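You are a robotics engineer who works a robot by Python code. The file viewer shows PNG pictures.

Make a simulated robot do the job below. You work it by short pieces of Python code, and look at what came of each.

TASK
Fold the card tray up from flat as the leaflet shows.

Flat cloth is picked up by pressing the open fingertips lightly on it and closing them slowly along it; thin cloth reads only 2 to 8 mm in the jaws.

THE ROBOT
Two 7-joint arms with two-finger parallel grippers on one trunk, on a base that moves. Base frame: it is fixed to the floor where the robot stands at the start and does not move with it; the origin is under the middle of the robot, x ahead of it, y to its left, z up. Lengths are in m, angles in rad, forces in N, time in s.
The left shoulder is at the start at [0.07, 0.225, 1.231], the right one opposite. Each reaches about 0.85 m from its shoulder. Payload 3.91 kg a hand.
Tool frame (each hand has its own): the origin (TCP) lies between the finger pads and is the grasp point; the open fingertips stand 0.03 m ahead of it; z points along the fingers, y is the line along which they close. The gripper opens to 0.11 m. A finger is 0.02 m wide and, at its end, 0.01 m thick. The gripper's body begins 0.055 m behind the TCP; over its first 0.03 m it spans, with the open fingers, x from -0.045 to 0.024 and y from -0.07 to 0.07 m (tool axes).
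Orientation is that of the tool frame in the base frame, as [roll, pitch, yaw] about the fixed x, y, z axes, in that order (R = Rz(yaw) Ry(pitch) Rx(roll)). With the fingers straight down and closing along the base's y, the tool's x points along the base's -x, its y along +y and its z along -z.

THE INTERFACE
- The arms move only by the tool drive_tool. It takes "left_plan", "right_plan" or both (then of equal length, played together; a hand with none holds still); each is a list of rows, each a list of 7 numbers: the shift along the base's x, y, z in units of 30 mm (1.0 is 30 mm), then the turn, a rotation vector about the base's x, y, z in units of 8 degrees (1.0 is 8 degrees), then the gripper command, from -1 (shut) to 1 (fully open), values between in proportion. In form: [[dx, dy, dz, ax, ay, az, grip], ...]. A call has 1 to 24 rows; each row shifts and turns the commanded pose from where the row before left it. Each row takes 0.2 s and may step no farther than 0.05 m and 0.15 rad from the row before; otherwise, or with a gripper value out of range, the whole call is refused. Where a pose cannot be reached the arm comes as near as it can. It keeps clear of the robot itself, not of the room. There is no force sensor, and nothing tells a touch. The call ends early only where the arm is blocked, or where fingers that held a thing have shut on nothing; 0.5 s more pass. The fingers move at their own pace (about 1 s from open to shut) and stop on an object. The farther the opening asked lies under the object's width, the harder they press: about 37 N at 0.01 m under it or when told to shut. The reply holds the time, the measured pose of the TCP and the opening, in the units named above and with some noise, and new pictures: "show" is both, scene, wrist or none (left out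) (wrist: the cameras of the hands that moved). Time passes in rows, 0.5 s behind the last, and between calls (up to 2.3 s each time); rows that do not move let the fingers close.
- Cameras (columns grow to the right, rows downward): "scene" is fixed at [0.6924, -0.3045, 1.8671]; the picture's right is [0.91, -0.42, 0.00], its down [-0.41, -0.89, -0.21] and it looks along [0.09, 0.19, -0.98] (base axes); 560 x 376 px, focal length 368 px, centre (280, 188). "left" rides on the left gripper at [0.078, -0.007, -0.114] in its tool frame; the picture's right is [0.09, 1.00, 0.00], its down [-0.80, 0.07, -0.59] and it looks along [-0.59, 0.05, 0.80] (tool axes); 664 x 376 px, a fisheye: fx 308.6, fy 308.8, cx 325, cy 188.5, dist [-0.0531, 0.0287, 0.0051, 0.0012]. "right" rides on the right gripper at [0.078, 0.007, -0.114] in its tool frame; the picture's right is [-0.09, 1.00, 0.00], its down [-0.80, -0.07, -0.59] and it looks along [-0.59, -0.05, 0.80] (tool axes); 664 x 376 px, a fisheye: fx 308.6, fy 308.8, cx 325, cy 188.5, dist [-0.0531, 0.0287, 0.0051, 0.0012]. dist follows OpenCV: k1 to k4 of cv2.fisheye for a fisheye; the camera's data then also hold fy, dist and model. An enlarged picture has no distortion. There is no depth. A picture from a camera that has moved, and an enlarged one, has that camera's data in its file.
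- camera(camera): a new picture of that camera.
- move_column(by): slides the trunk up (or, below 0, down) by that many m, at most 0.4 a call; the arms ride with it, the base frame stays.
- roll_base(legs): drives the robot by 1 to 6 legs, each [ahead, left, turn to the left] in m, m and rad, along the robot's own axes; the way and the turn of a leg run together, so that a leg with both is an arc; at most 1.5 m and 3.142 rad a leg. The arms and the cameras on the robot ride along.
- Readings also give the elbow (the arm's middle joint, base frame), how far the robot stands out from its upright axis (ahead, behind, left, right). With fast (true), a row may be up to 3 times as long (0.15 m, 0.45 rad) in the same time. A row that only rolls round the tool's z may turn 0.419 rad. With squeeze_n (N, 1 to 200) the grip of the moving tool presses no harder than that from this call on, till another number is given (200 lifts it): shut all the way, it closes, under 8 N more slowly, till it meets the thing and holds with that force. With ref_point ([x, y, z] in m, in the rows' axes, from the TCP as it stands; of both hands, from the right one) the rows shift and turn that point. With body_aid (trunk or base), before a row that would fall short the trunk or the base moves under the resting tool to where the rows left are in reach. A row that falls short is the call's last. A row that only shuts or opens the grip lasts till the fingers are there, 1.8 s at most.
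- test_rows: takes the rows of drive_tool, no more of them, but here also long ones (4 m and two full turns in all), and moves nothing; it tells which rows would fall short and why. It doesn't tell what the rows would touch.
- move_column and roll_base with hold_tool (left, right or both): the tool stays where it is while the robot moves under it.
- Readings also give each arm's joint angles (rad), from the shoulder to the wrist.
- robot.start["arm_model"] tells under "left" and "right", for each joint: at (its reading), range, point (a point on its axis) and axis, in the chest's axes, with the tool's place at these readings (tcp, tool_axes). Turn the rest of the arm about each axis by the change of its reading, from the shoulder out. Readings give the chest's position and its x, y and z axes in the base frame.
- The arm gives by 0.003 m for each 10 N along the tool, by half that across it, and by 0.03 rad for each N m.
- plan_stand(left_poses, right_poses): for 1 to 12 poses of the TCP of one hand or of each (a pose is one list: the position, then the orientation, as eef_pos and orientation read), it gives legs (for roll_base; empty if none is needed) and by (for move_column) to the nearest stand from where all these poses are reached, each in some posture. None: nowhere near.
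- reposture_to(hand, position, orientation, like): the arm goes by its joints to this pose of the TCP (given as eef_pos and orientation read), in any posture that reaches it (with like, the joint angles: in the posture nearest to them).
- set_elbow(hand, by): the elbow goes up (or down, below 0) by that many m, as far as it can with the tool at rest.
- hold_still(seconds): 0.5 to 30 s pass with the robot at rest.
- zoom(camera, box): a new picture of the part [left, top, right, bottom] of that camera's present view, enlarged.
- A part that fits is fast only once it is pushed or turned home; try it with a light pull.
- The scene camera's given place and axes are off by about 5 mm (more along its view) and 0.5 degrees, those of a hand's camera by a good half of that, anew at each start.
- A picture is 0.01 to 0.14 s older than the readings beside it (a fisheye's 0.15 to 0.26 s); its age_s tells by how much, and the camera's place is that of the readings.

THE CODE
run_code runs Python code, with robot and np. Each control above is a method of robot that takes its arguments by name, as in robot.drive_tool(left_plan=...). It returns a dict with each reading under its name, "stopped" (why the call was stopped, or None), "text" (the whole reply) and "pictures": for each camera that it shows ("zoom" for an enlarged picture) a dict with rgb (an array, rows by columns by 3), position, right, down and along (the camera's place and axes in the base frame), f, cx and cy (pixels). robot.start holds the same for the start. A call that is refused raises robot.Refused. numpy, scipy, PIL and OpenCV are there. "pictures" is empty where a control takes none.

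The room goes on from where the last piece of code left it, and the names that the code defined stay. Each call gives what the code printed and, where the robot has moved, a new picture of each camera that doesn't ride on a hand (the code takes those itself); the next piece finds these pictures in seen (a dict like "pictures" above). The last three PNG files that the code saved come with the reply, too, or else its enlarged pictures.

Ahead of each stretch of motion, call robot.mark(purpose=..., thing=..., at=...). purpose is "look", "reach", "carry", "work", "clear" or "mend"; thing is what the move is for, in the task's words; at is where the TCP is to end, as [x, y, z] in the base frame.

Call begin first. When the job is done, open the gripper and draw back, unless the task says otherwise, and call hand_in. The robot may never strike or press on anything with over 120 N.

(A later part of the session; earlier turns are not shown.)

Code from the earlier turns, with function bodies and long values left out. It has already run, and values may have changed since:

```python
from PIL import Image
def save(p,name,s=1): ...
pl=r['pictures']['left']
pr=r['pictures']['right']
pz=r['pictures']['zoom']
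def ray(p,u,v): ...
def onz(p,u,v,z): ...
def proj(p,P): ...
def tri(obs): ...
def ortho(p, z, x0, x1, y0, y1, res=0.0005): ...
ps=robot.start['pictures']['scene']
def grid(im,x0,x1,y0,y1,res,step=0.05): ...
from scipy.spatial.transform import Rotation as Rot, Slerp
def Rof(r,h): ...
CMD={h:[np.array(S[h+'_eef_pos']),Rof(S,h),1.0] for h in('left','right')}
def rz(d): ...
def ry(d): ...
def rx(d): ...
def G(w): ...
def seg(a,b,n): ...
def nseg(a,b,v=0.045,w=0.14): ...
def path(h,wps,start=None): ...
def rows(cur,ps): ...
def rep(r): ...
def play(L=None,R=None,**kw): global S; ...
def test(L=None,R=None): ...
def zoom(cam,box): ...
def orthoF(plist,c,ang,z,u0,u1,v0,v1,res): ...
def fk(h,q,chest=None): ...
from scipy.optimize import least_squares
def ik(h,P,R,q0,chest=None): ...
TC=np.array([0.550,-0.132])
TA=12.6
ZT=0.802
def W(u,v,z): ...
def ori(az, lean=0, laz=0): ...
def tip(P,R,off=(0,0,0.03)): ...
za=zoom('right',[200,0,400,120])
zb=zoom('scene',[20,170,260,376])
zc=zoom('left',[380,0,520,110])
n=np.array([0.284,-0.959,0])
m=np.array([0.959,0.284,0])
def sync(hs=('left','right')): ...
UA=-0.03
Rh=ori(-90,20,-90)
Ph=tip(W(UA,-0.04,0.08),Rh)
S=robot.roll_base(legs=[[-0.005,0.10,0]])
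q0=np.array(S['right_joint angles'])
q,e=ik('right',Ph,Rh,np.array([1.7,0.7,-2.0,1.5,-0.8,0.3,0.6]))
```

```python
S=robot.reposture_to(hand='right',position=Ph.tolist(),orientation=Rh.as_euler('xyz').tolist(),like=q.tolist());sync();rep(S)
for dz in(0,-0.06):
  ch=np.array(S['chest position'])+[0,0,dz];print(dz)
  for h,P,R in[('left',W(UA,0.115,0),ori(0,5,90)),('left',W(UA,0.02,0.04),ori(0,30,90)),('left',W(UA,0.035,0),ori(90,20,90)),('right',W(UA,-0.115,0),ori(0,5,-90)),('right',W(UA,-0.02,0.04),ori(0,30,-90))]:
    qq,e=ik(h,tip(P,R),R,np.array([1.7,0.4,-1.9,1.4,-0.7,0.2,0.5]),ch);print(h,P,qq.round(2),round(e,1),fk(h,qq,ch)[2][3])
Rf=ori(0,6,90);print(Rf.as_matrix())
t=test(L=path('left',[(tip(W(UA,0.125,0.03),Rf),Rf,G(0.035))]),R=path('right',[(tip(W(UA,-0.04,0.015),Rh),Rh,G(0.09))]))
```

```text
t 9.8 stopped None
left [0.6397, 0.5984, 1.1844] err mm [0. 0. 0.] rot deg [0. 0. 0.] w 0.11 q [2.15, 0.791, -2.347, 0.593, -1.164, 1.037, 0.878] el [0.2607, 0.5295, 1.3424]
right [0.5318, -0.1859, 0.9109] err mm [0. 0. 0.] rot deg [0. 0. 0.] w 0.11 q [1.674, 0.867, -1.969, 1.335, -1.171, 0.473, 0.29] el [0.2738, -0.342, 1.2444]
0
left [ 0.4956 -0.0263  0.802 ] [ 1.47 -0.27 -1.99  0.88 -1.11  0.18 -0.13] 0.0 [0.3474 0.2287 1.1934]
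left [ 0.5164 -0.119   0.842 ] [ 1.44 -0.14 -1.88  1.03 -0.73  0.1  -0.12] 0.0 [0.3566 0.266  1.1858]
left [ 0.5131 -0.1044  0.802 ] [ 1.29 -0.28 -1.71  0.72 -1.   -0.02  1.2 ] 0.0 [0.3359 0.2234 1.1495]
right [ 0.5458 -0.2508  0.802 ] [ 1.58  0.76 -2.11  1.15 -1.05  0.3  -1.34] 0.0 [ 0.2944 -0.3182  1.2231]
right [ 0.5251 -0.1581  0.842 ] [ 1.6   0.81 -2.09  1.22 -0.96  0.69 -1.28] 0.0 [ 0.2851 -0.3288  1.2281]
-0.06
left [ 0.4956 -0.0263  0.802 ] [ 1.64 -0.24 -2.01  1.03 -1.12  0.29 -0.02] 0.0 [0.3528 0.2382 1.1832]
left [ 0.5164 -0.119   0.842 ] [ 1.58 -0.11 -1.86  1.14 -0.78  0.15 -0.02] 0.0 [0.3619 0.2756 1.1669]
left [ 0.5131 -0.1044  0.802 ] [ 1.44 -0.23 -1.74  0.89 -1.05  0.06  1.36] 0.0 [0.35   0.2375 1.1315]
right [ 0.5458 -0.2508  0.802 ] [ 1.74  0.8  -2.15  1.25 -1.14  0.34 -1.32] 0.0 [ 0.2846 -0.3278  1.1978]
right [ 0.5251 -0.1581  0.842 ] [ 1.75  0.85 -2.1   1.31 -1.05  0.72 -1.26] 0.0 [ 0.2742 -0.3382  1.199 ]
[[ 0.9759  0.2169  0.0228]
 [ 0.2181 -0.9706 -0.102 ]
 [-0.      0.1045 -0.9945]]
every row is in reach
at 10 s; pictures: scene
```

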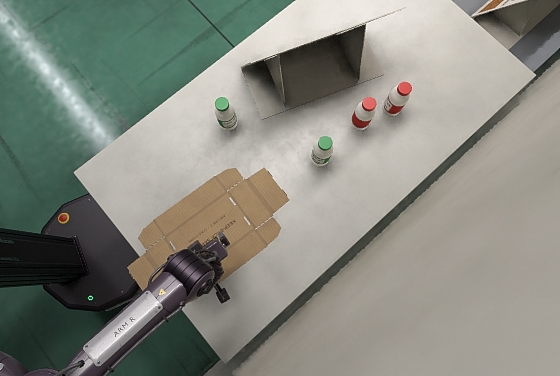

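```python
wF=0.04
offL=(0,-wF/2,0.03);offH=(0.01,0,0.03)
PLh=tip(W(UA,0.139,0.010),Rf,offL);PRh=tip(W(UA,-0.048,0.010),Rh,offH)
robot.mark(purpose='reach',thing='left long wall of the card tray',at=PLh.tolist())
pL=path('left',[(PLh+[0,0.03,0.06],Rf,G(wF)),(PLh,Rf,G(wF),0.025)])
pR=seg(CMD['right'],[PRh,Rh,G(0.09)],8)
play(L=pL,R=pR)
def cams(s=1.5):
    global cl,cr
    cl=robot.camera(camera='left')['pictures']['left'];cr=robot.camera(camera='right')['pictures']['right']
    save(cl,'l.png',s);save(cr,'r.png',s)
def zat(cam,P,half=40):
    p=ps if cam=='scene' else robot.camera(camera=cam)['pictures'][cam]
    u,v=proj(p,P)[0];h,w=p['rgb'].shape[:2];hv=half*(376/560 if cam=='scene' else 1)
    return zoom(cam,[max(0,u-half),max(0,v-hv),min(w,u+half),min(h,v+hv)])
cams()
zz=zat('left',W(UA,0.12,0.005),60);save(zz,'z1.png',1.5)
```

```text
t 14.8 stopped None
left [0.4939, -0.0205, 0.8448] err mm [-0.2 -1.3  0.9] rot deg [-0.1 -0.1 -0.2] w 0.0398 q [1.609, -0.229, -2.121, 1.072, -0.97, 0.281, 0.042] el [0.351, 0.2377, 1.2319]
right [0.5294, -0.1867, 0.8442] err mm [-2.  -0.5  0.6] rot deg [-0.1 -0.1  0.1] w 0.09 q [1.553, 0.819, -2.011, 1.265, -1.031, 0.45, 0.279] el [0.2823, -0.3299, 1.2189]
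at 15 s; pictures: scene, l.png, r.png, z1.png
```

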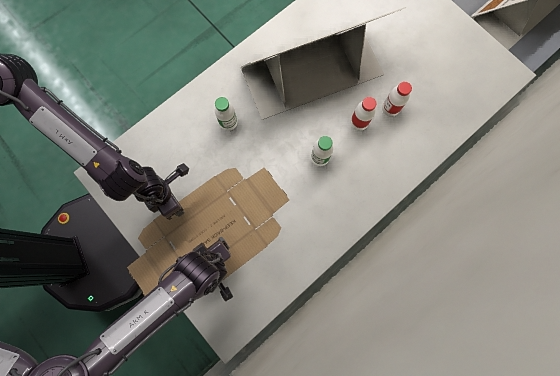

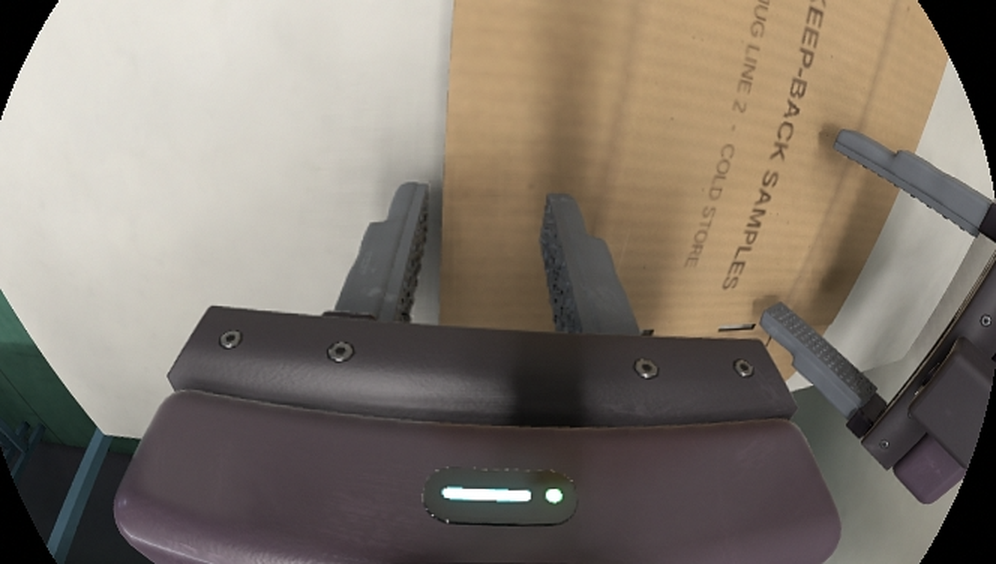

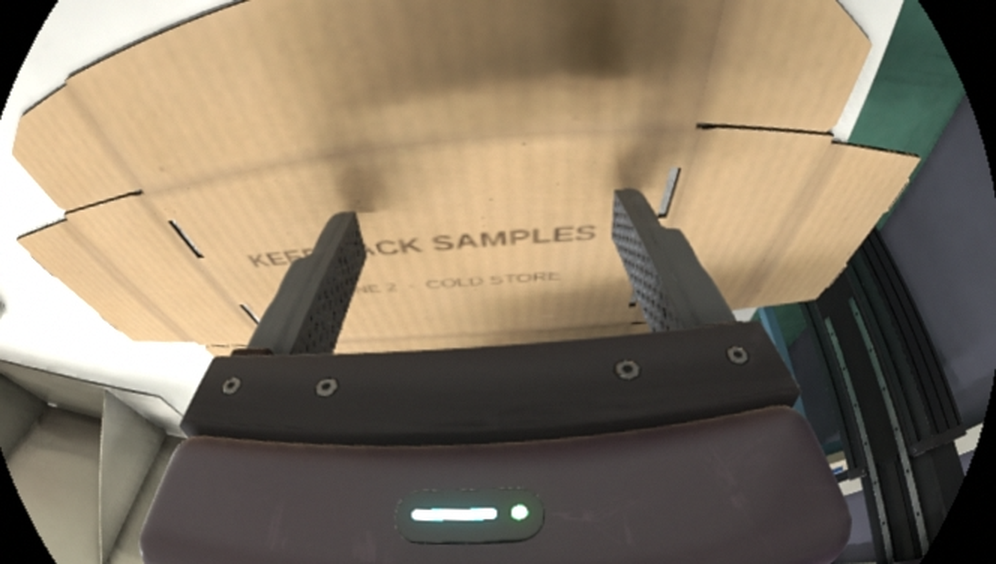

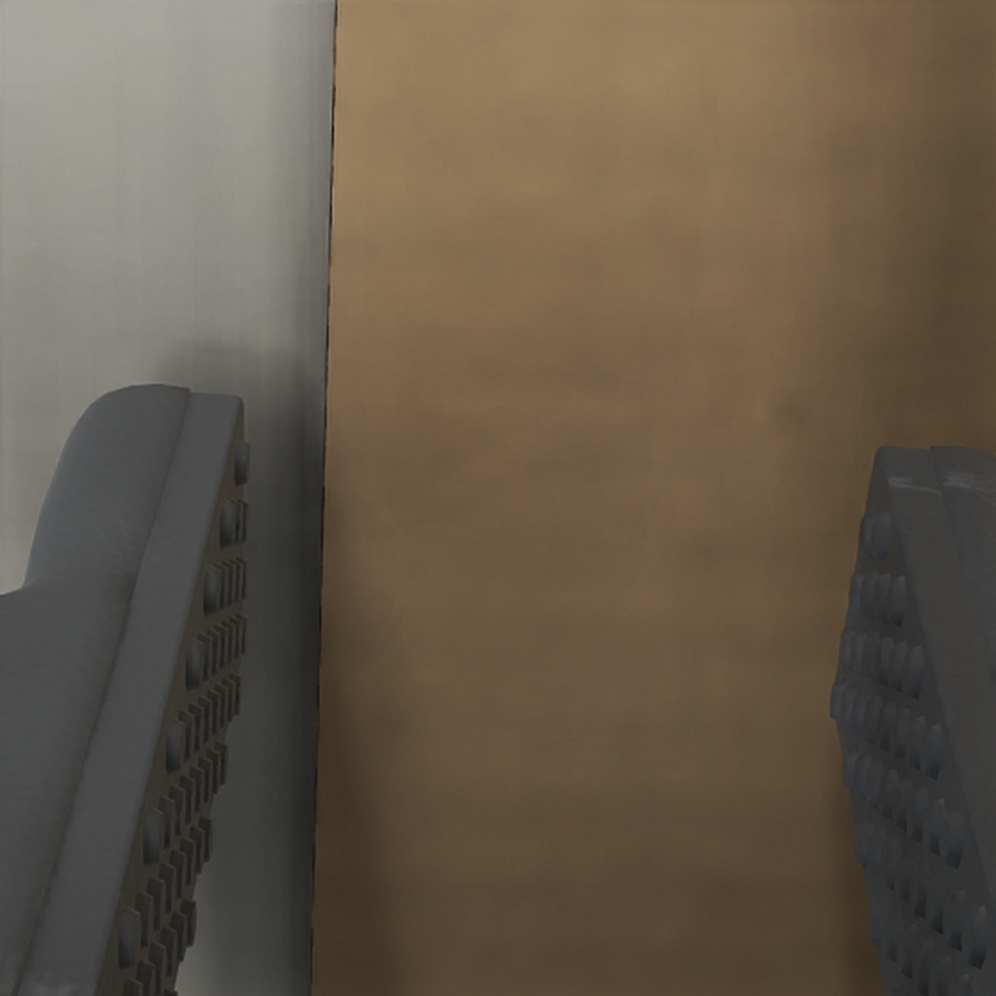

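```python
def fitflat(p,obs,s=1.5,z=None):
    o=np.array(obs,float)
    def f(x):
        P=np.r_[x[0],x[1],x[3] if z is None else z]+rz(x[2]).apply(np.c_[o[:,:2],np.zeros(len(o))])
        return (proj(p,P)-o[:,2:]/s).ravel()
    r=least_squares(f,[*TC,TA,ZT]);return r.x,np.abs(r.fun).max()
print(fitflat(cr,[(.109,-.1306,66,78),(.109,-.0705,142,192),(-.109,-.0705,697,127),(-.2417,-.063,920,157),(.2417,-.063,18,238),(.1055,-.036,186,238),(-.1055,-.036,671,191),(-.173,-.113,871,43)]))
def toT(P): return rz(-TA).apply(np.array(P)-np.r_[TC,ZT])
def pt(h,off): return np.array(S[h+'_eef_pos'])+Rof(S,h).apply(off)
print(toT(onz(zz,327/1.5,400/1.5,0.8045)),toT(pt('left',offL)))
print(proj(zz,[pt('left',(0.01,-0.02,0.03)),pt('left',(0.01,0.02,0.03)),pt('left',(-0.01,0.02,0.03))])*1.5)
zq=zat('left',pt('right',(0,0,0.03)),75);save(zq,'z1.png',1.5)
print(proj(zq,[pt('right',(a,b,0.03)) for a in(-.01,.01) for b in(-.045,.045)])*1.5)
for i in range(4):
    r=robot.camera(camera='left');print({k:v for k,v in r.items() if 'eef' in k},r['pictures']['left']['position'])
```

```text
(array([ 0.5535, -0.1316, 12.7267,  0.8042]), np.float64(1.7205041443424136))
[-0.0221  0.1328  0.0025] [-0.0303  0.1377  0.0108]
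[[255.987  427.6111]
 [866.9787 477.3284]
 [820.2194 735.3918]]
[[496.2174 292.4192]
 [208.3103 732.972 ]
 [559.2595 284.7921]
 [266.3496 710.9072]]
{} [0.5659 0.0145 0.9574]
{} [0.5659 0.0145 0.9574]
{} [0.5659 0.0145 0.9574]
{} [0.5659 0.0145 0.9574]
at 15 s; pictures: z1.png
```

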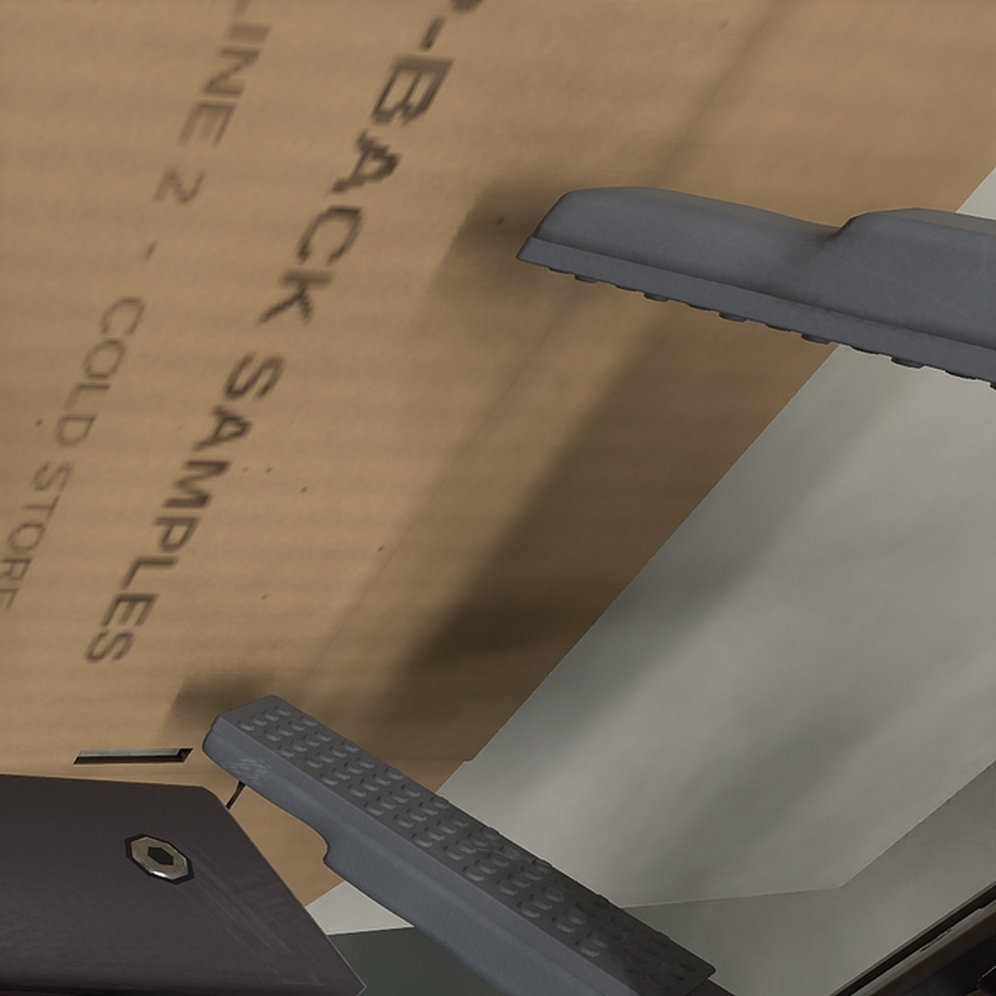

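```python
def shift(h,d,g=None,n=1):
    c=CMD[h];return seg(c,[c[0]+rz(TA).apply(d),c[1],c[2] if g is None else g],n)
robot.mark(purpose='reach',thing='left long wall of the card tray',at=(PLh-[0,0,0.01]).tolist())
play(L=shift('left',[0,0,-0.0100],n=3),R=shift('right',[0,0,-0.0105],n=3))
print(toT(pt('left',offL)),toT(pt('right',offH)),S['chest position'])
zz=zat('left',pt('left',offL),35);save(zz,'z1.png',1.2)
zq=zat('left',pt('right',(0,0,0.03)),75);save(zq,'z2.png',1.2)
```

```text
t 15.7 stopped None
left [0.4927, -0.0191, 0.8367] err mm [-1.4  0.1  2.8] rot deg [-0.2 -0.1 -0.2] w 0.0398 q [1.587, -0.232, -2.133, 1.058, -0.958, 0.272, 0.035] el [0.351, 0.2379, 1.2266]
right [0.5316, -0.1877, 0.834] err mm [ 0.2 -1.5  0.9] rot deg [-0.   0.   0.2] w 0.0901 q [1.529, 0.801, -2.012, 1.234, -1.018, 0.456, 0.271] el [0.2864, -0.3275, 1.2129]
[-0.0312  0.1393  0.0027] [-0.0301 -0.0495  0.0004] [-0.0, 0.0985, 1.23]
at 16 s; pictures: scene, z1.png, z2.png
```

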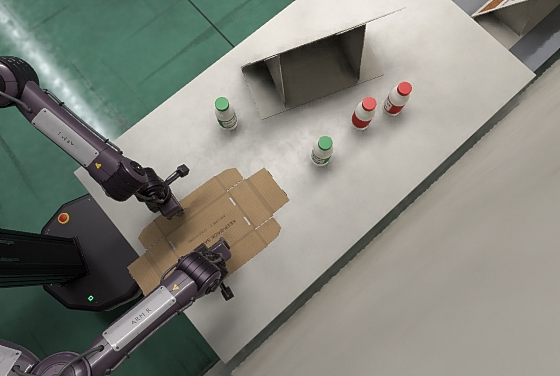

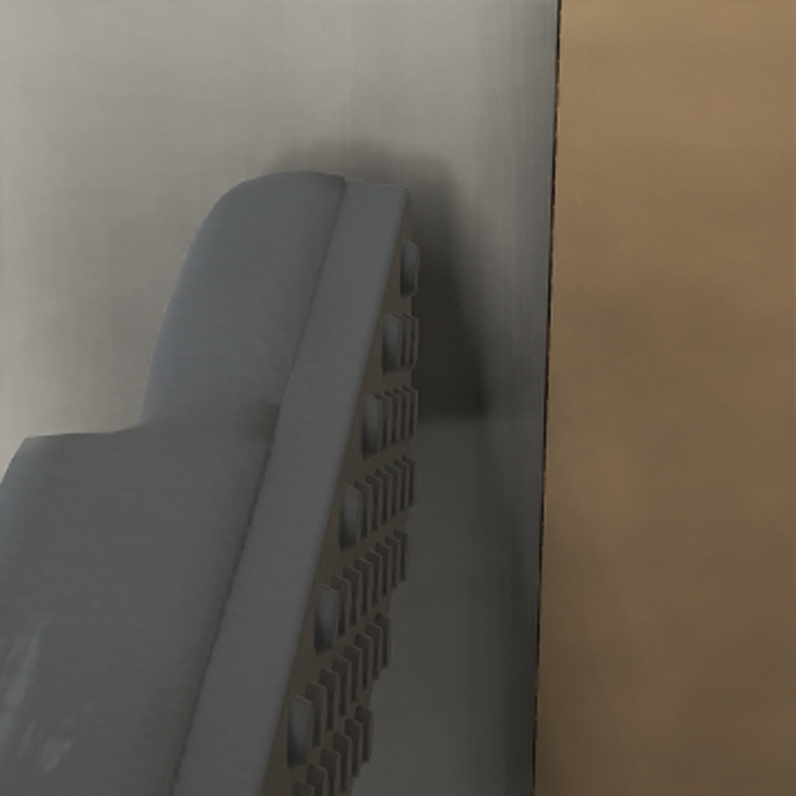

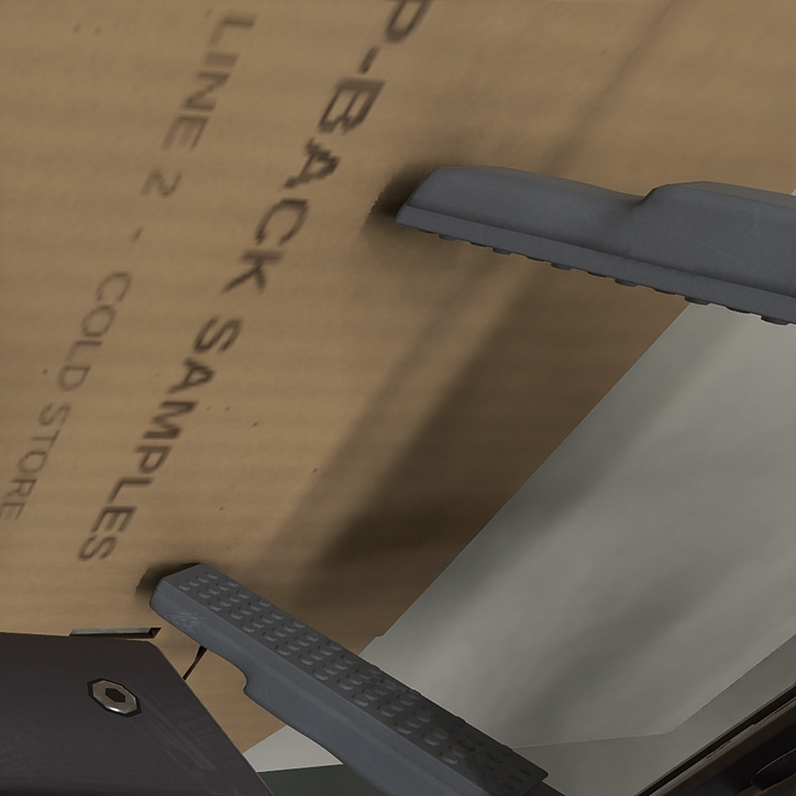

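```python
def camR(p): return np.c_[p['right'],p['down'],p['along']]
c0={'left':cl,'right':cr}
for h in('left','right'):
    p=robot.camera(camera=h)['pictures'][h]
    print(h,p['position'],p['position']-c0[h]['position'],Rof(S,h).inv().apply(p['position']-S[h+'_eef_pos']))
    print(Rof(S,h).inv().as_matrix()@camR(p), np.degrees(Rot.from_matrix(camR(p)@camR(c0[h]).T).as_rotvec()))
    ch=np.array([0,0.1,1.231])
    print(fk(h,S[h+'_joint angles'],ch)[0]-fk(h,{'left':[1.609, -0.229, -2.121, 1.072, -0.97, 0.281, 0.042],'right':[1.553, 0.819, -2.011, 1.265, -1.031, 0.45, 0.279]}[h],ch)[0])
for h,p in(('left',pl),('right',pr)):
    print(Rof(robot.start,h).inv().apply(p['position']-robot.start[h+'_eef_pos']));print(Rof(robot.start,h).inv().as_matrix()@camR(p))
```

```text
left [0.5651 0.0155 0.9478] [-0.0008  0.001  -0.0096] [ 0.0782 -0.0061 -0.1123]
[[ 0.0876 -0.8014 -0.5917]
 [ 0.9962  0.071   0.0512]
 [ 0.001  -0.594   0.8045]] [ 0.0264  0.0282 -0.0746]
[-0.0003  0.0015 -0.0104]
right [ 0.5488 -0.2976  0.9149] [ 0.0003  0.0011 -0.0096] [ 0.0766  0.0076 -0.114 ]
[[-0.0865 -0.8022 -0.5907]
 [ 0.9963 -0.0689 -0.0523]
 [ 0.0014 -0.5932  0.8051]] [-0.0147  0.1571  0.0723]
[ 0.0012  0.0001 -0.01  ]
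[ 0.0788 -0.0068 -0.1108]
[[ 0.089  -0.7991 -0.5946]
 [ 0.996   0.0724  0.0519]
 [ 0.0016 -0.5969  0.8023]]
[ 0.0782  0.0097 -0.1134]
[[-0.0892 -0.8015 -0.5914]
 [ 0.9959 -0.0715 -0.0533]
 [ 0.0005 -0.5937  0.8046]]
at 16 s; pictures: none, as the robot has not moved
```

```python
CT={'left':(np.array([0.078,-0.007,-0.1135]),np.array([[0.0887,-0.8012,-0.5918],[0.9961,0.0713,0.0527],[0,-0.5941,0.8044]])),
    'right':(np.array([0.078,0.007,-0.1135]),np.array([[-0.0887,-0.8012,-0.5918],[0.9961,-0.0713,-0.0527],[0,-0.5941,0.8044]]))}
def tp(h):
    p=robot.camera(camera=h)['pictures'][h];R=Rot.from_matrix(camR(p)@CT[h][1].T)
    return p['position']-R.apply(CT[h][0]),R
def ptc(h,off):
    P,R=tp(h);return P+R.apply(off)
def cmdpt(h,off): return CMD[h][0]+CMD[h][1].apply(off)
def where(h,off): print(h,'is',(toT(ptc(h,off))*1000).round(1),'cmd',(toT(cmdpt(h,off))*1000).round(1))
where('left',offL);where('right',offH)
play(L=shift('left',[0,-0.002,-0.0035],n=2),R=shift('right',[0,0,-0.005],n=2))
where('left',offL);where('right',offH)
zz=zat('left',pt('left',offL),35);save(zz,'z1.png',1.2)
zq=zat('left',pt('right',(0,0,0.03)),75);save(zq,'z2.png',1.2)
```

```text
left is [-30.9 138.6   1.6] cmd [-30. 139.   0.]
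right is [-30.7 -48.5   1.2] cmd [-30.  -48.   -0.5]
t 16.5 stopped None
left [0.4929, -0.0202, 0.8326] err mm [-1.6  1.   2.2] rot deg [-0.  -0.1 -0.2] w 0.0398 q [1.576, -0.246, -2.142, 1.03, -0.956, 0.281, 0.026] el [0.3535, 0.2325, 1.2219]
right [0.5316, -0.1877, 0.8337] err mm [ 0.2 -1.5  5.6] rot deg [ 0.  -0.   0.2] w 0.0901 q [1.525, 0.792, -2.014, 1.216, -1.018, 0.464, 0.265] el [0.2875, -0.3259, 1.2132]
left is [-32.  138.7  -2. ] cmd [-30.  137.   -3.5]
right is [-30.6 -48.6   0.8] cmd [-30.  -48.   -5.5]
at 17 s; pictures: scene, z1.png, z2.png
```

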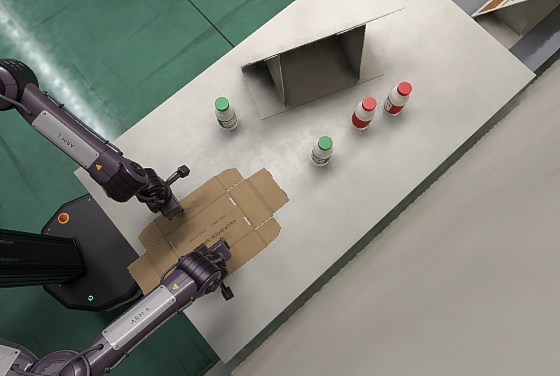

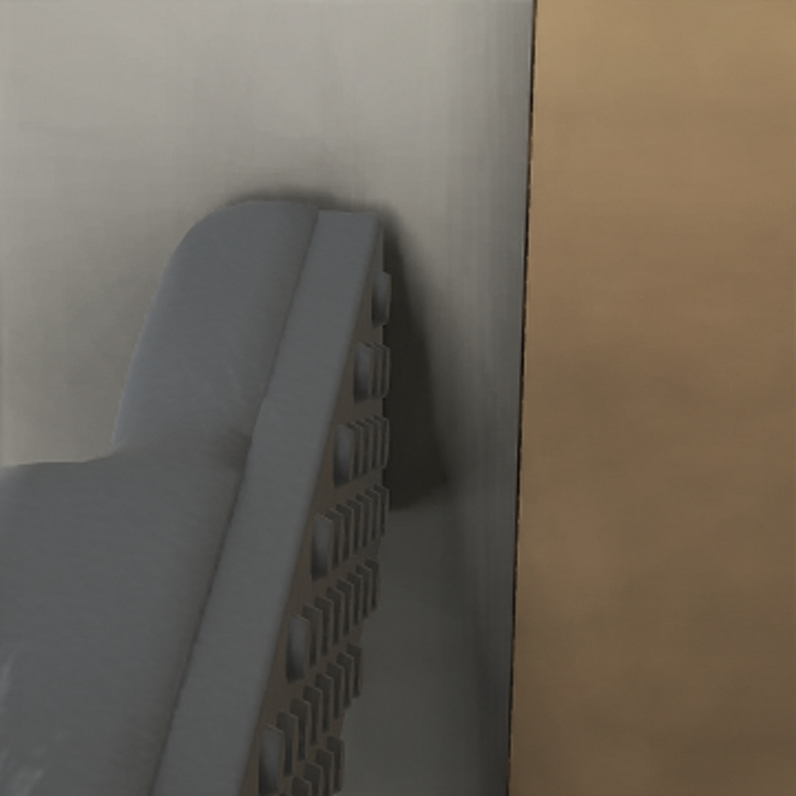

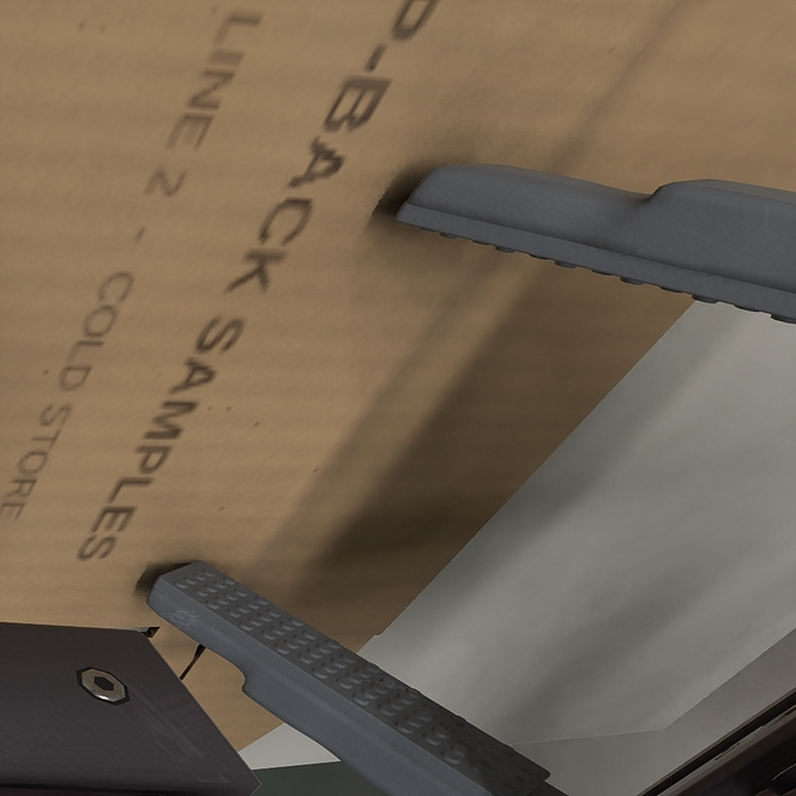

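```python
robot.mark(purpose='work',thing='left long wall of the card tray',at=tip(W(UA,0.035,0.04),ori(0,30,90),offL).tolist())
play(L=shift('left',[0,-0.009,-0.0007],n=3))
where('left',offL);where('right',offH)
zz=zat('left',ptc('left',offL),35);save(zz,'z1.png',1.2)
```

```text
t 17.4 stopped None
left [0.494, -0.0271, 0.8326] err mm [-2.5  2.9  2.9] rot deg [ 0.2  0.1 -0.1] w 0.0401 q [1.536, -0.274, -2.1, 0.953, -1.012, 0.264, -0.028] el [0.3471, 0.2268, 1.2092]
right [0.5316, -0.1877, 0.8337] err mm [ 0.2 -1.5  5.6] rot deg [-0.2 -0.   0.3] w 0.0901 q [1.524, 0.791, -2.014, 1.213, -1.018, 0.464, 0.265] el [0.2886, -0.3255, 1.2118]
left is [-31.9 130.4  -2.3] cmd [-30.  128.   -4.2]
right is [-30.6 -48.5   0.9] cmd [-30.  -48.   -5.5]
at 17 s; pictures: scene, z1.png
```

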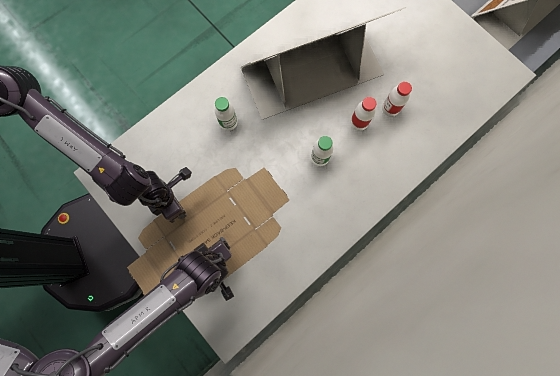

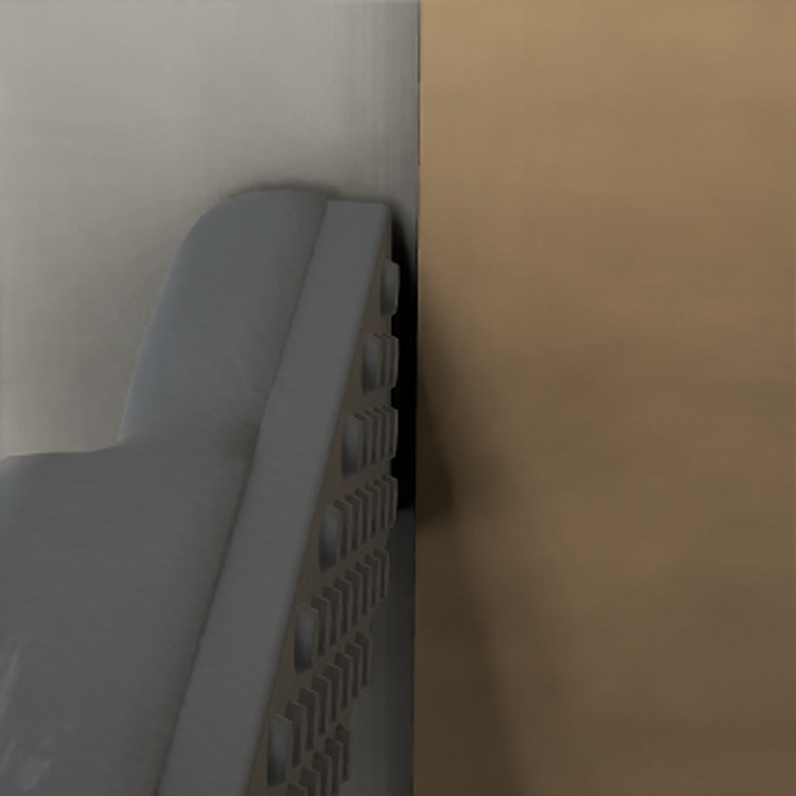

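```python
print(toT(onz(zz,418/1.2,300/1.2,0.8025))*1000)
def arcL(th,r,lean,g=G(wF)):
    R=ori(0,lean,90);t=np.radians(th)
    return [tip(W(UA,HV+r*np.cos(t),HZ+r*np.sin(t)),R,offL),R,g]
HV=0.128-0.0625;HZ=-0.0040
play(L=[arcL(0,0.060,6),arcL(0,0.060,6),arcL(3,0.0598,6),arcL(8,0.0596,8),arcL(14,0.0594,11),arcL(20,0.0592,14)])
where('left',offL);where('right',offH)
zz=zat('left',ptc('left',offL),35);save(zz,'z1.png',1.2);cams()
```

```text
[-23.5312 130.3603   0.5   ]
t 19.7 stopped None
left [0.4961, -0.0312, 0.8539] err mm [-0.8  1.   1.7] rot deg [-0.1 -0.  -0.1] w 0.0398 q [1.562, -0.117, -2.012, 1.148, -0.909, 0.173, -0.007] el [0.36, 0.2733, 1.2219]
right [0.5326, -0.1893, 0.8341] err mm [ 1.2 -3.1  6. ] rot deg [-0.2 -0.1  0.3] w 0.0901 q [1.525, 0.791, -2.014, 1.215, -1.018, 0.463, 0.265] el [0.2906, -0.3286, 1.2123]
left is [-29.2 121.5  18. ] cmd [-30.  121.1  16.2]
right is [-29.9 -50.1   2.2] cmd [-30.  -48.   -5.5]
at 20 s; pictures: scene, z1.png, l.png, r.png
```

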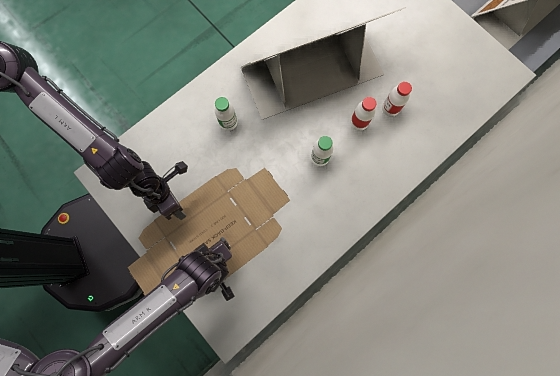

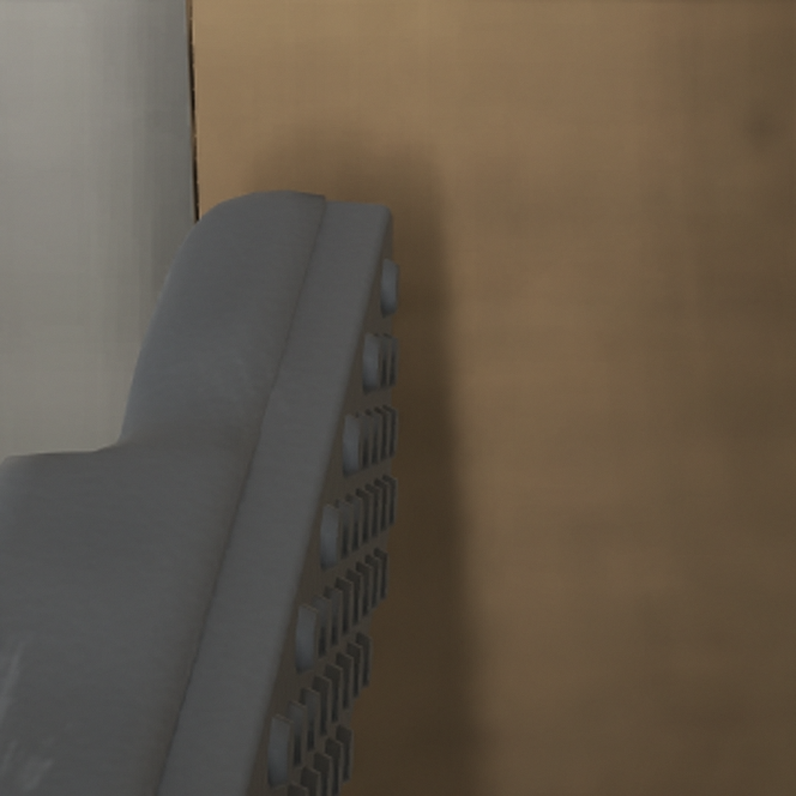

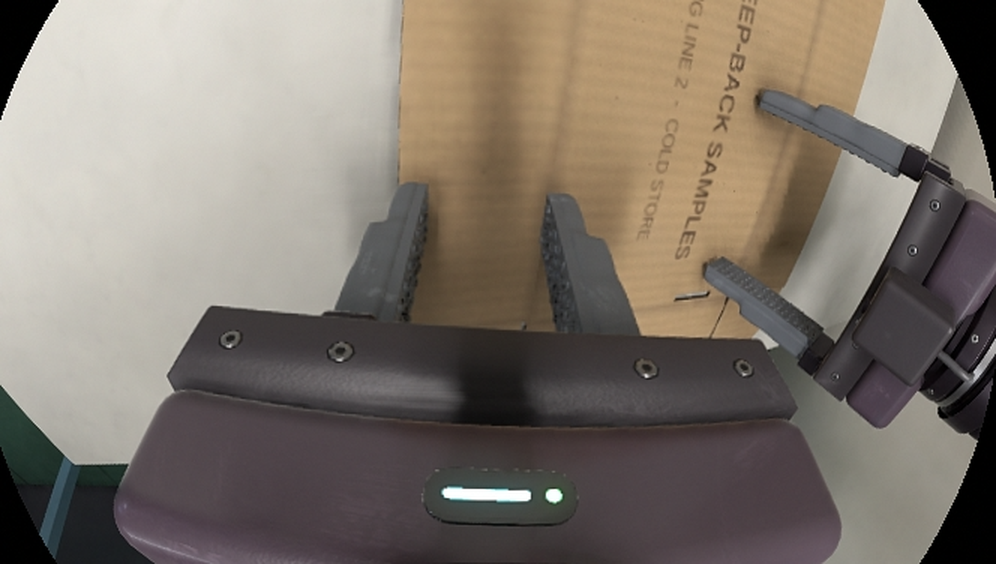

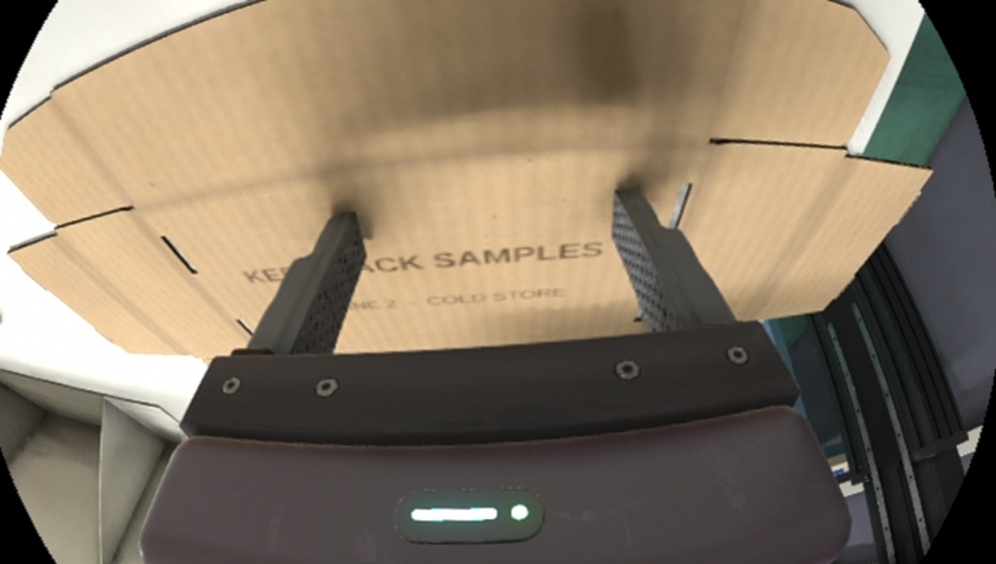

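```python
print(toT(onz(zz,196/1.2,200/1.2,0.8025))*1000)
T1=[zoom('scene',[x,y,x+93,y+63]) for x,y in[(120,245),(120,200),(170,250),(170,205),(170,165),(205,160),(205,205)]]
a=(-0.27,0.27,-0.15,0.15)
Image.fromarray(grid(orthoF([pz]+T1,(0.5495,-0.131),12.5,0.805,*a,0.0004),*a,0.0004,0.05)).save('o1.png')
zq=zat('right',pt('right',(0,0.048,0.03)),25);save(zq,'z2.png',1.2)
print(S['text'])
```

```text
[-24.2773 131.4361   0.5   ]
time_s: 19.7
left_eef_pos: [0.4961, -0.0312, 0.8539]
left_orientation: [2.895, 0.0, 0.219]
left_grip_width: 0.0398
left_joint angles: [1.562, -0.117, -2.012, 1.148, -0.909, 0.173, -0.007]
left_elbow: [0.36, 0.2733, 1.2219]
right_eef_pos: [0.5326, -0.1893, 0.8341]
right_orientation: [-3.141, 0.345, -1.346]
right_grip_width: 0.0901
right_joint angles: [1.525, 0.791, -2.014, 1.215, -1.018, 0.463, 0.265]
right_elbow: [0.2906, -0.3286, 1.2123]
left joints allow a turn about the tool's z of: [3.491, -3.84]
trunk travel left (down, up): [-0.726, 0.214]
robot x, y, heading: [-0.0025, 0.1014, -0.004]
stands out: [0.605, 0.265, 0.284, 0.502]
chest position: [-0.0013, 0.0984, 1.2306]
chest axes: [[1.0, -0.0001, -0.0029], [0.0001, 1.0, 0.0014], [0.0029, -0.0014, 1.0]]
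at 20 s; pictures: o1.png, z2.png
```

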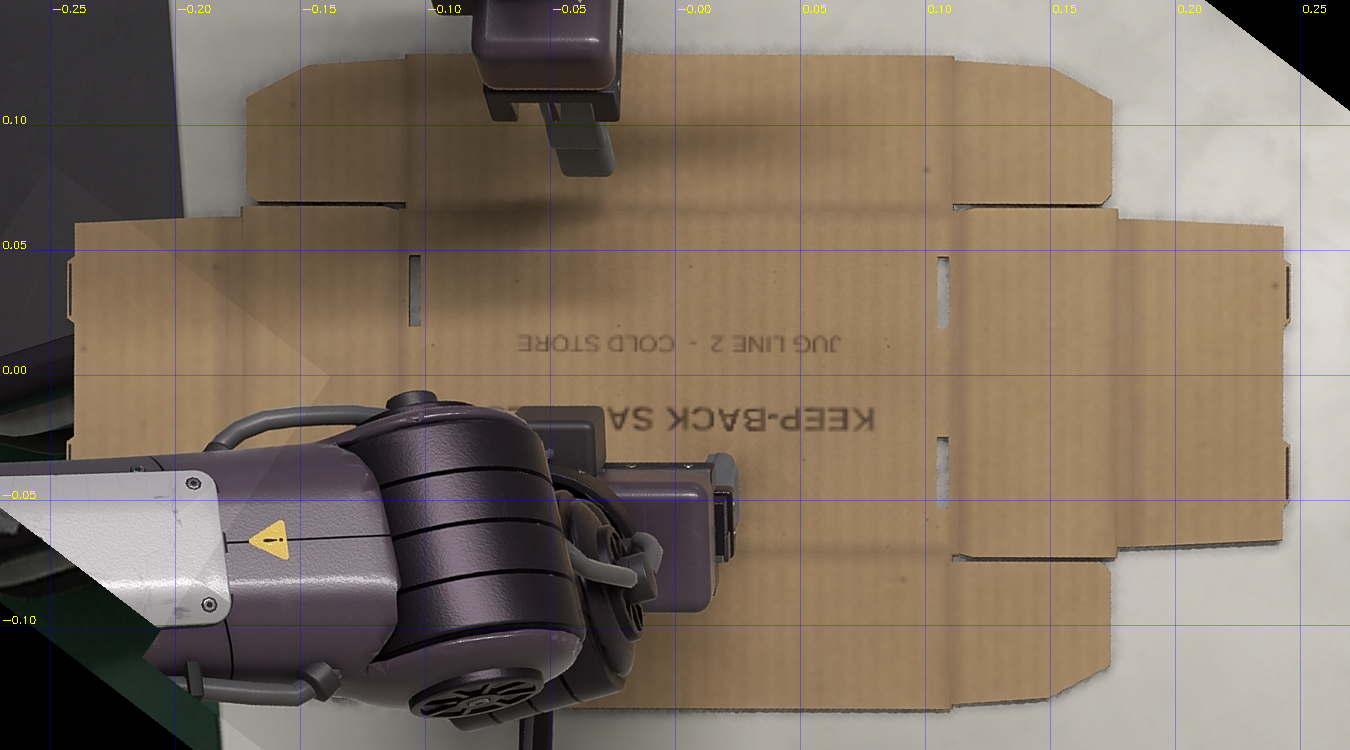

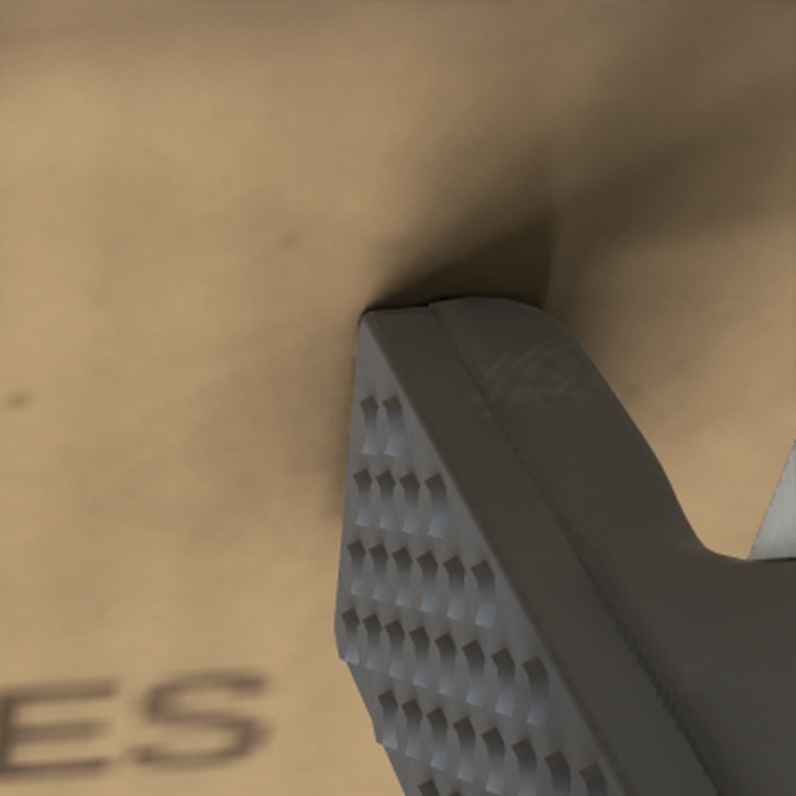

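```python
TC0=np.array([0.5515,-0.1325]);TA0=12.55
TC1=(m*0.369+n*0.17)[:2];TA1=16.5
def moved(c,C0,A0,C1,A1):
    R=rz(A1-A0);return [np.r_[C1,0]+R.apply(c[0]-np.r_[C0,0]),R*c[1],c[2]]
tgt=moved(CMD['right'],TC0,TA0,TC1,TA1)
TC=TC1.copy();TA=TA1;ZT=0.800
wF=0.05;UF=-0.091
def wallpose(s,th,dr=0,dv=0):
    # s=+1 left wall (left hand), -1 right wall; pad carries the wall's edge, later the tip pushes its face
    lean=float(np.interp(th,[0,50,115,150],[40,40,22,15]));R=ori(0,lean,90*s);t=np.radians(th)
    if th<=50: r=0.0625+dr;off=(0,-s*wF/2,0.03-0.022)
    else: r=0.0405+dr;off=(0,-s*wF/2,0.03)
    v=0.068+r*np.cos(t)+0.0015*np.sin(t)+dv;z=0.0015+r*np.sin(t)-0.0015*np.cos(t)
    return [tip(W(UF,s*v,z),R,off),R,G(wF)]
for h,s in(('left',1),('right',-1)):
    qq=np.array(S[h+'_joint angles'])
    for th in(0,50,115):
        P,R,_=wallpose(s,th,dv=0.025 if th==0 else 0);qq,e=ik(h,P,R,qq);print(h,th,P,qq.round(2),round(e,1),fk(h,qq)[2][3],(fk(h,qq)[2][3:]@n).round(2))
pre=wallpose(1,0,dv=0.026);pre2=[pre[0]+[0,0,0.045],pre[1],pre[2]]
pL=seg(CMD['left'],pre2,12);pR=seg(CMD['right'],tgt,12)
t=test(L=pL+[pre]+[wallpose(1,a) for a in(0,25,50,80,115)],R=pR)
```

```text
left 0 [0.2747 0.0516 0.8222] [ 1.08  0.67 -1.97  2.15 -0.27 -0.59 -0.43] 0.0 [0.2774 0.4967 1.1071] [-0.4  -0.15 -0.09 -0.06]
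left 50 [0.2878 0.0073 0.8706] [ 1.06  0.54 -1.74  2.15 -0.57 -0.64 -0.21] 0.0 [0.2955 0.4631 1.0978] [-0.36 -0.09 -0.05 -0.01]
left 115 [ 0.3035 -0.0454  0.876 ] [ 1.33  0.07 -1.74  1.84 -1.08 -0.44  0.36] 0.0 [0.3558 0.3247 1.1576] [-0.21  0.04  0.06  0.08]
right 0 [ 0.3551 -0.2197  0.8222] [ 1.35  1.29 -1.95  1.61 -0.97  0.62 -1.55] 0.0 [ 0.1619 -0.4081  1.2011] [0.44 0.44 0.43 0.4 ]
right 50 [ 0.342  -0.1755  0.8706] [ 1.34  1.38 -1.79  1.84 -1.04  0.53 -1.4 ] 0.0 [ 0.1383 -0.4158  1.2086] [0.44 0.4  0.39 0.35]
right 115 [ 0.3263 -0.1227  0.876 ] [ 1.38  1.3  -1.76  2.14 -1.09  0.1  -1.07] 0.0 [ 0.1597 -0.4095  1.2081] [0.44 0.3  0.28 0.26]
every row is in reach
at 20 s; pictures: scene
```

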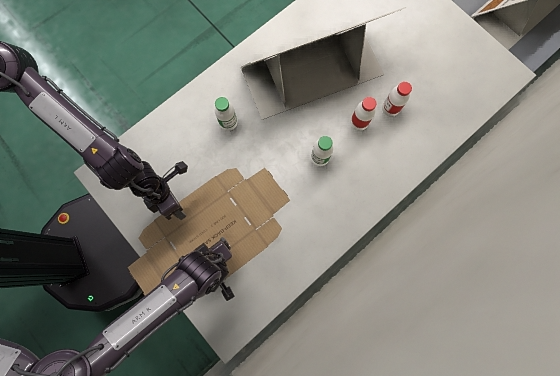

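```python
robot.mark(purpose='carry',thing='card tray blank',at=tgt[0].tolist())
play(L=pL+seg(pre2,pre,3),R=pR)
offL=(0,-wF/2,0.03)
where('left',offL);where('right',offH)
def topview(name='o1.png',z=0.805,a=(-0.27,0.27,-0.16,0.16),res=0.0004):
    L=[robot.camera(camera='scene')['pictures']['scene']]
    for u in(-0.19,-0.07,0.07,0.19):
        for v in(-0.08,0.0,0.08):
            try: L.append(zat('scene',W(u,v,0),46))
            except Exception as e: pass
    Image.fromarray(grid(orthoF(L,TC,TA,z,*a,res),*a,res,0.05)).save(name)
topview();cams()
```

```text
t 23.8 stopped None
left [0.2745, 0.0532, 0.8235] err mm [0.1 0.7 1.3] rot deg [-0.3 -0.   0. ] w 0.0498 q [1.29, 0.578, -2.204, 2.164, -0.14, -0.576, -0.307] el [0.3093, 0.473, 1.1504]
right [0.3882, -0.1167, 0.8333] err mm [ 2.4 -3.5  5.2] rot deg [ 0.  -0.3  0.2] w 0.09 q [1.492, 1.07, -1.974, 1.887, -0.962, 0.124, 0.487] el [0.2232, -0.3796, 1.2095]
left is [-90.8 142.6 -16.7] cmd [-91.  142.4 -16.9]
right is [-27.9 -50.5   1.8] cmd [-31.3 -47.2  -3.5]
at 24 s; pictures: scene, o1.png, l.png, r.png
```

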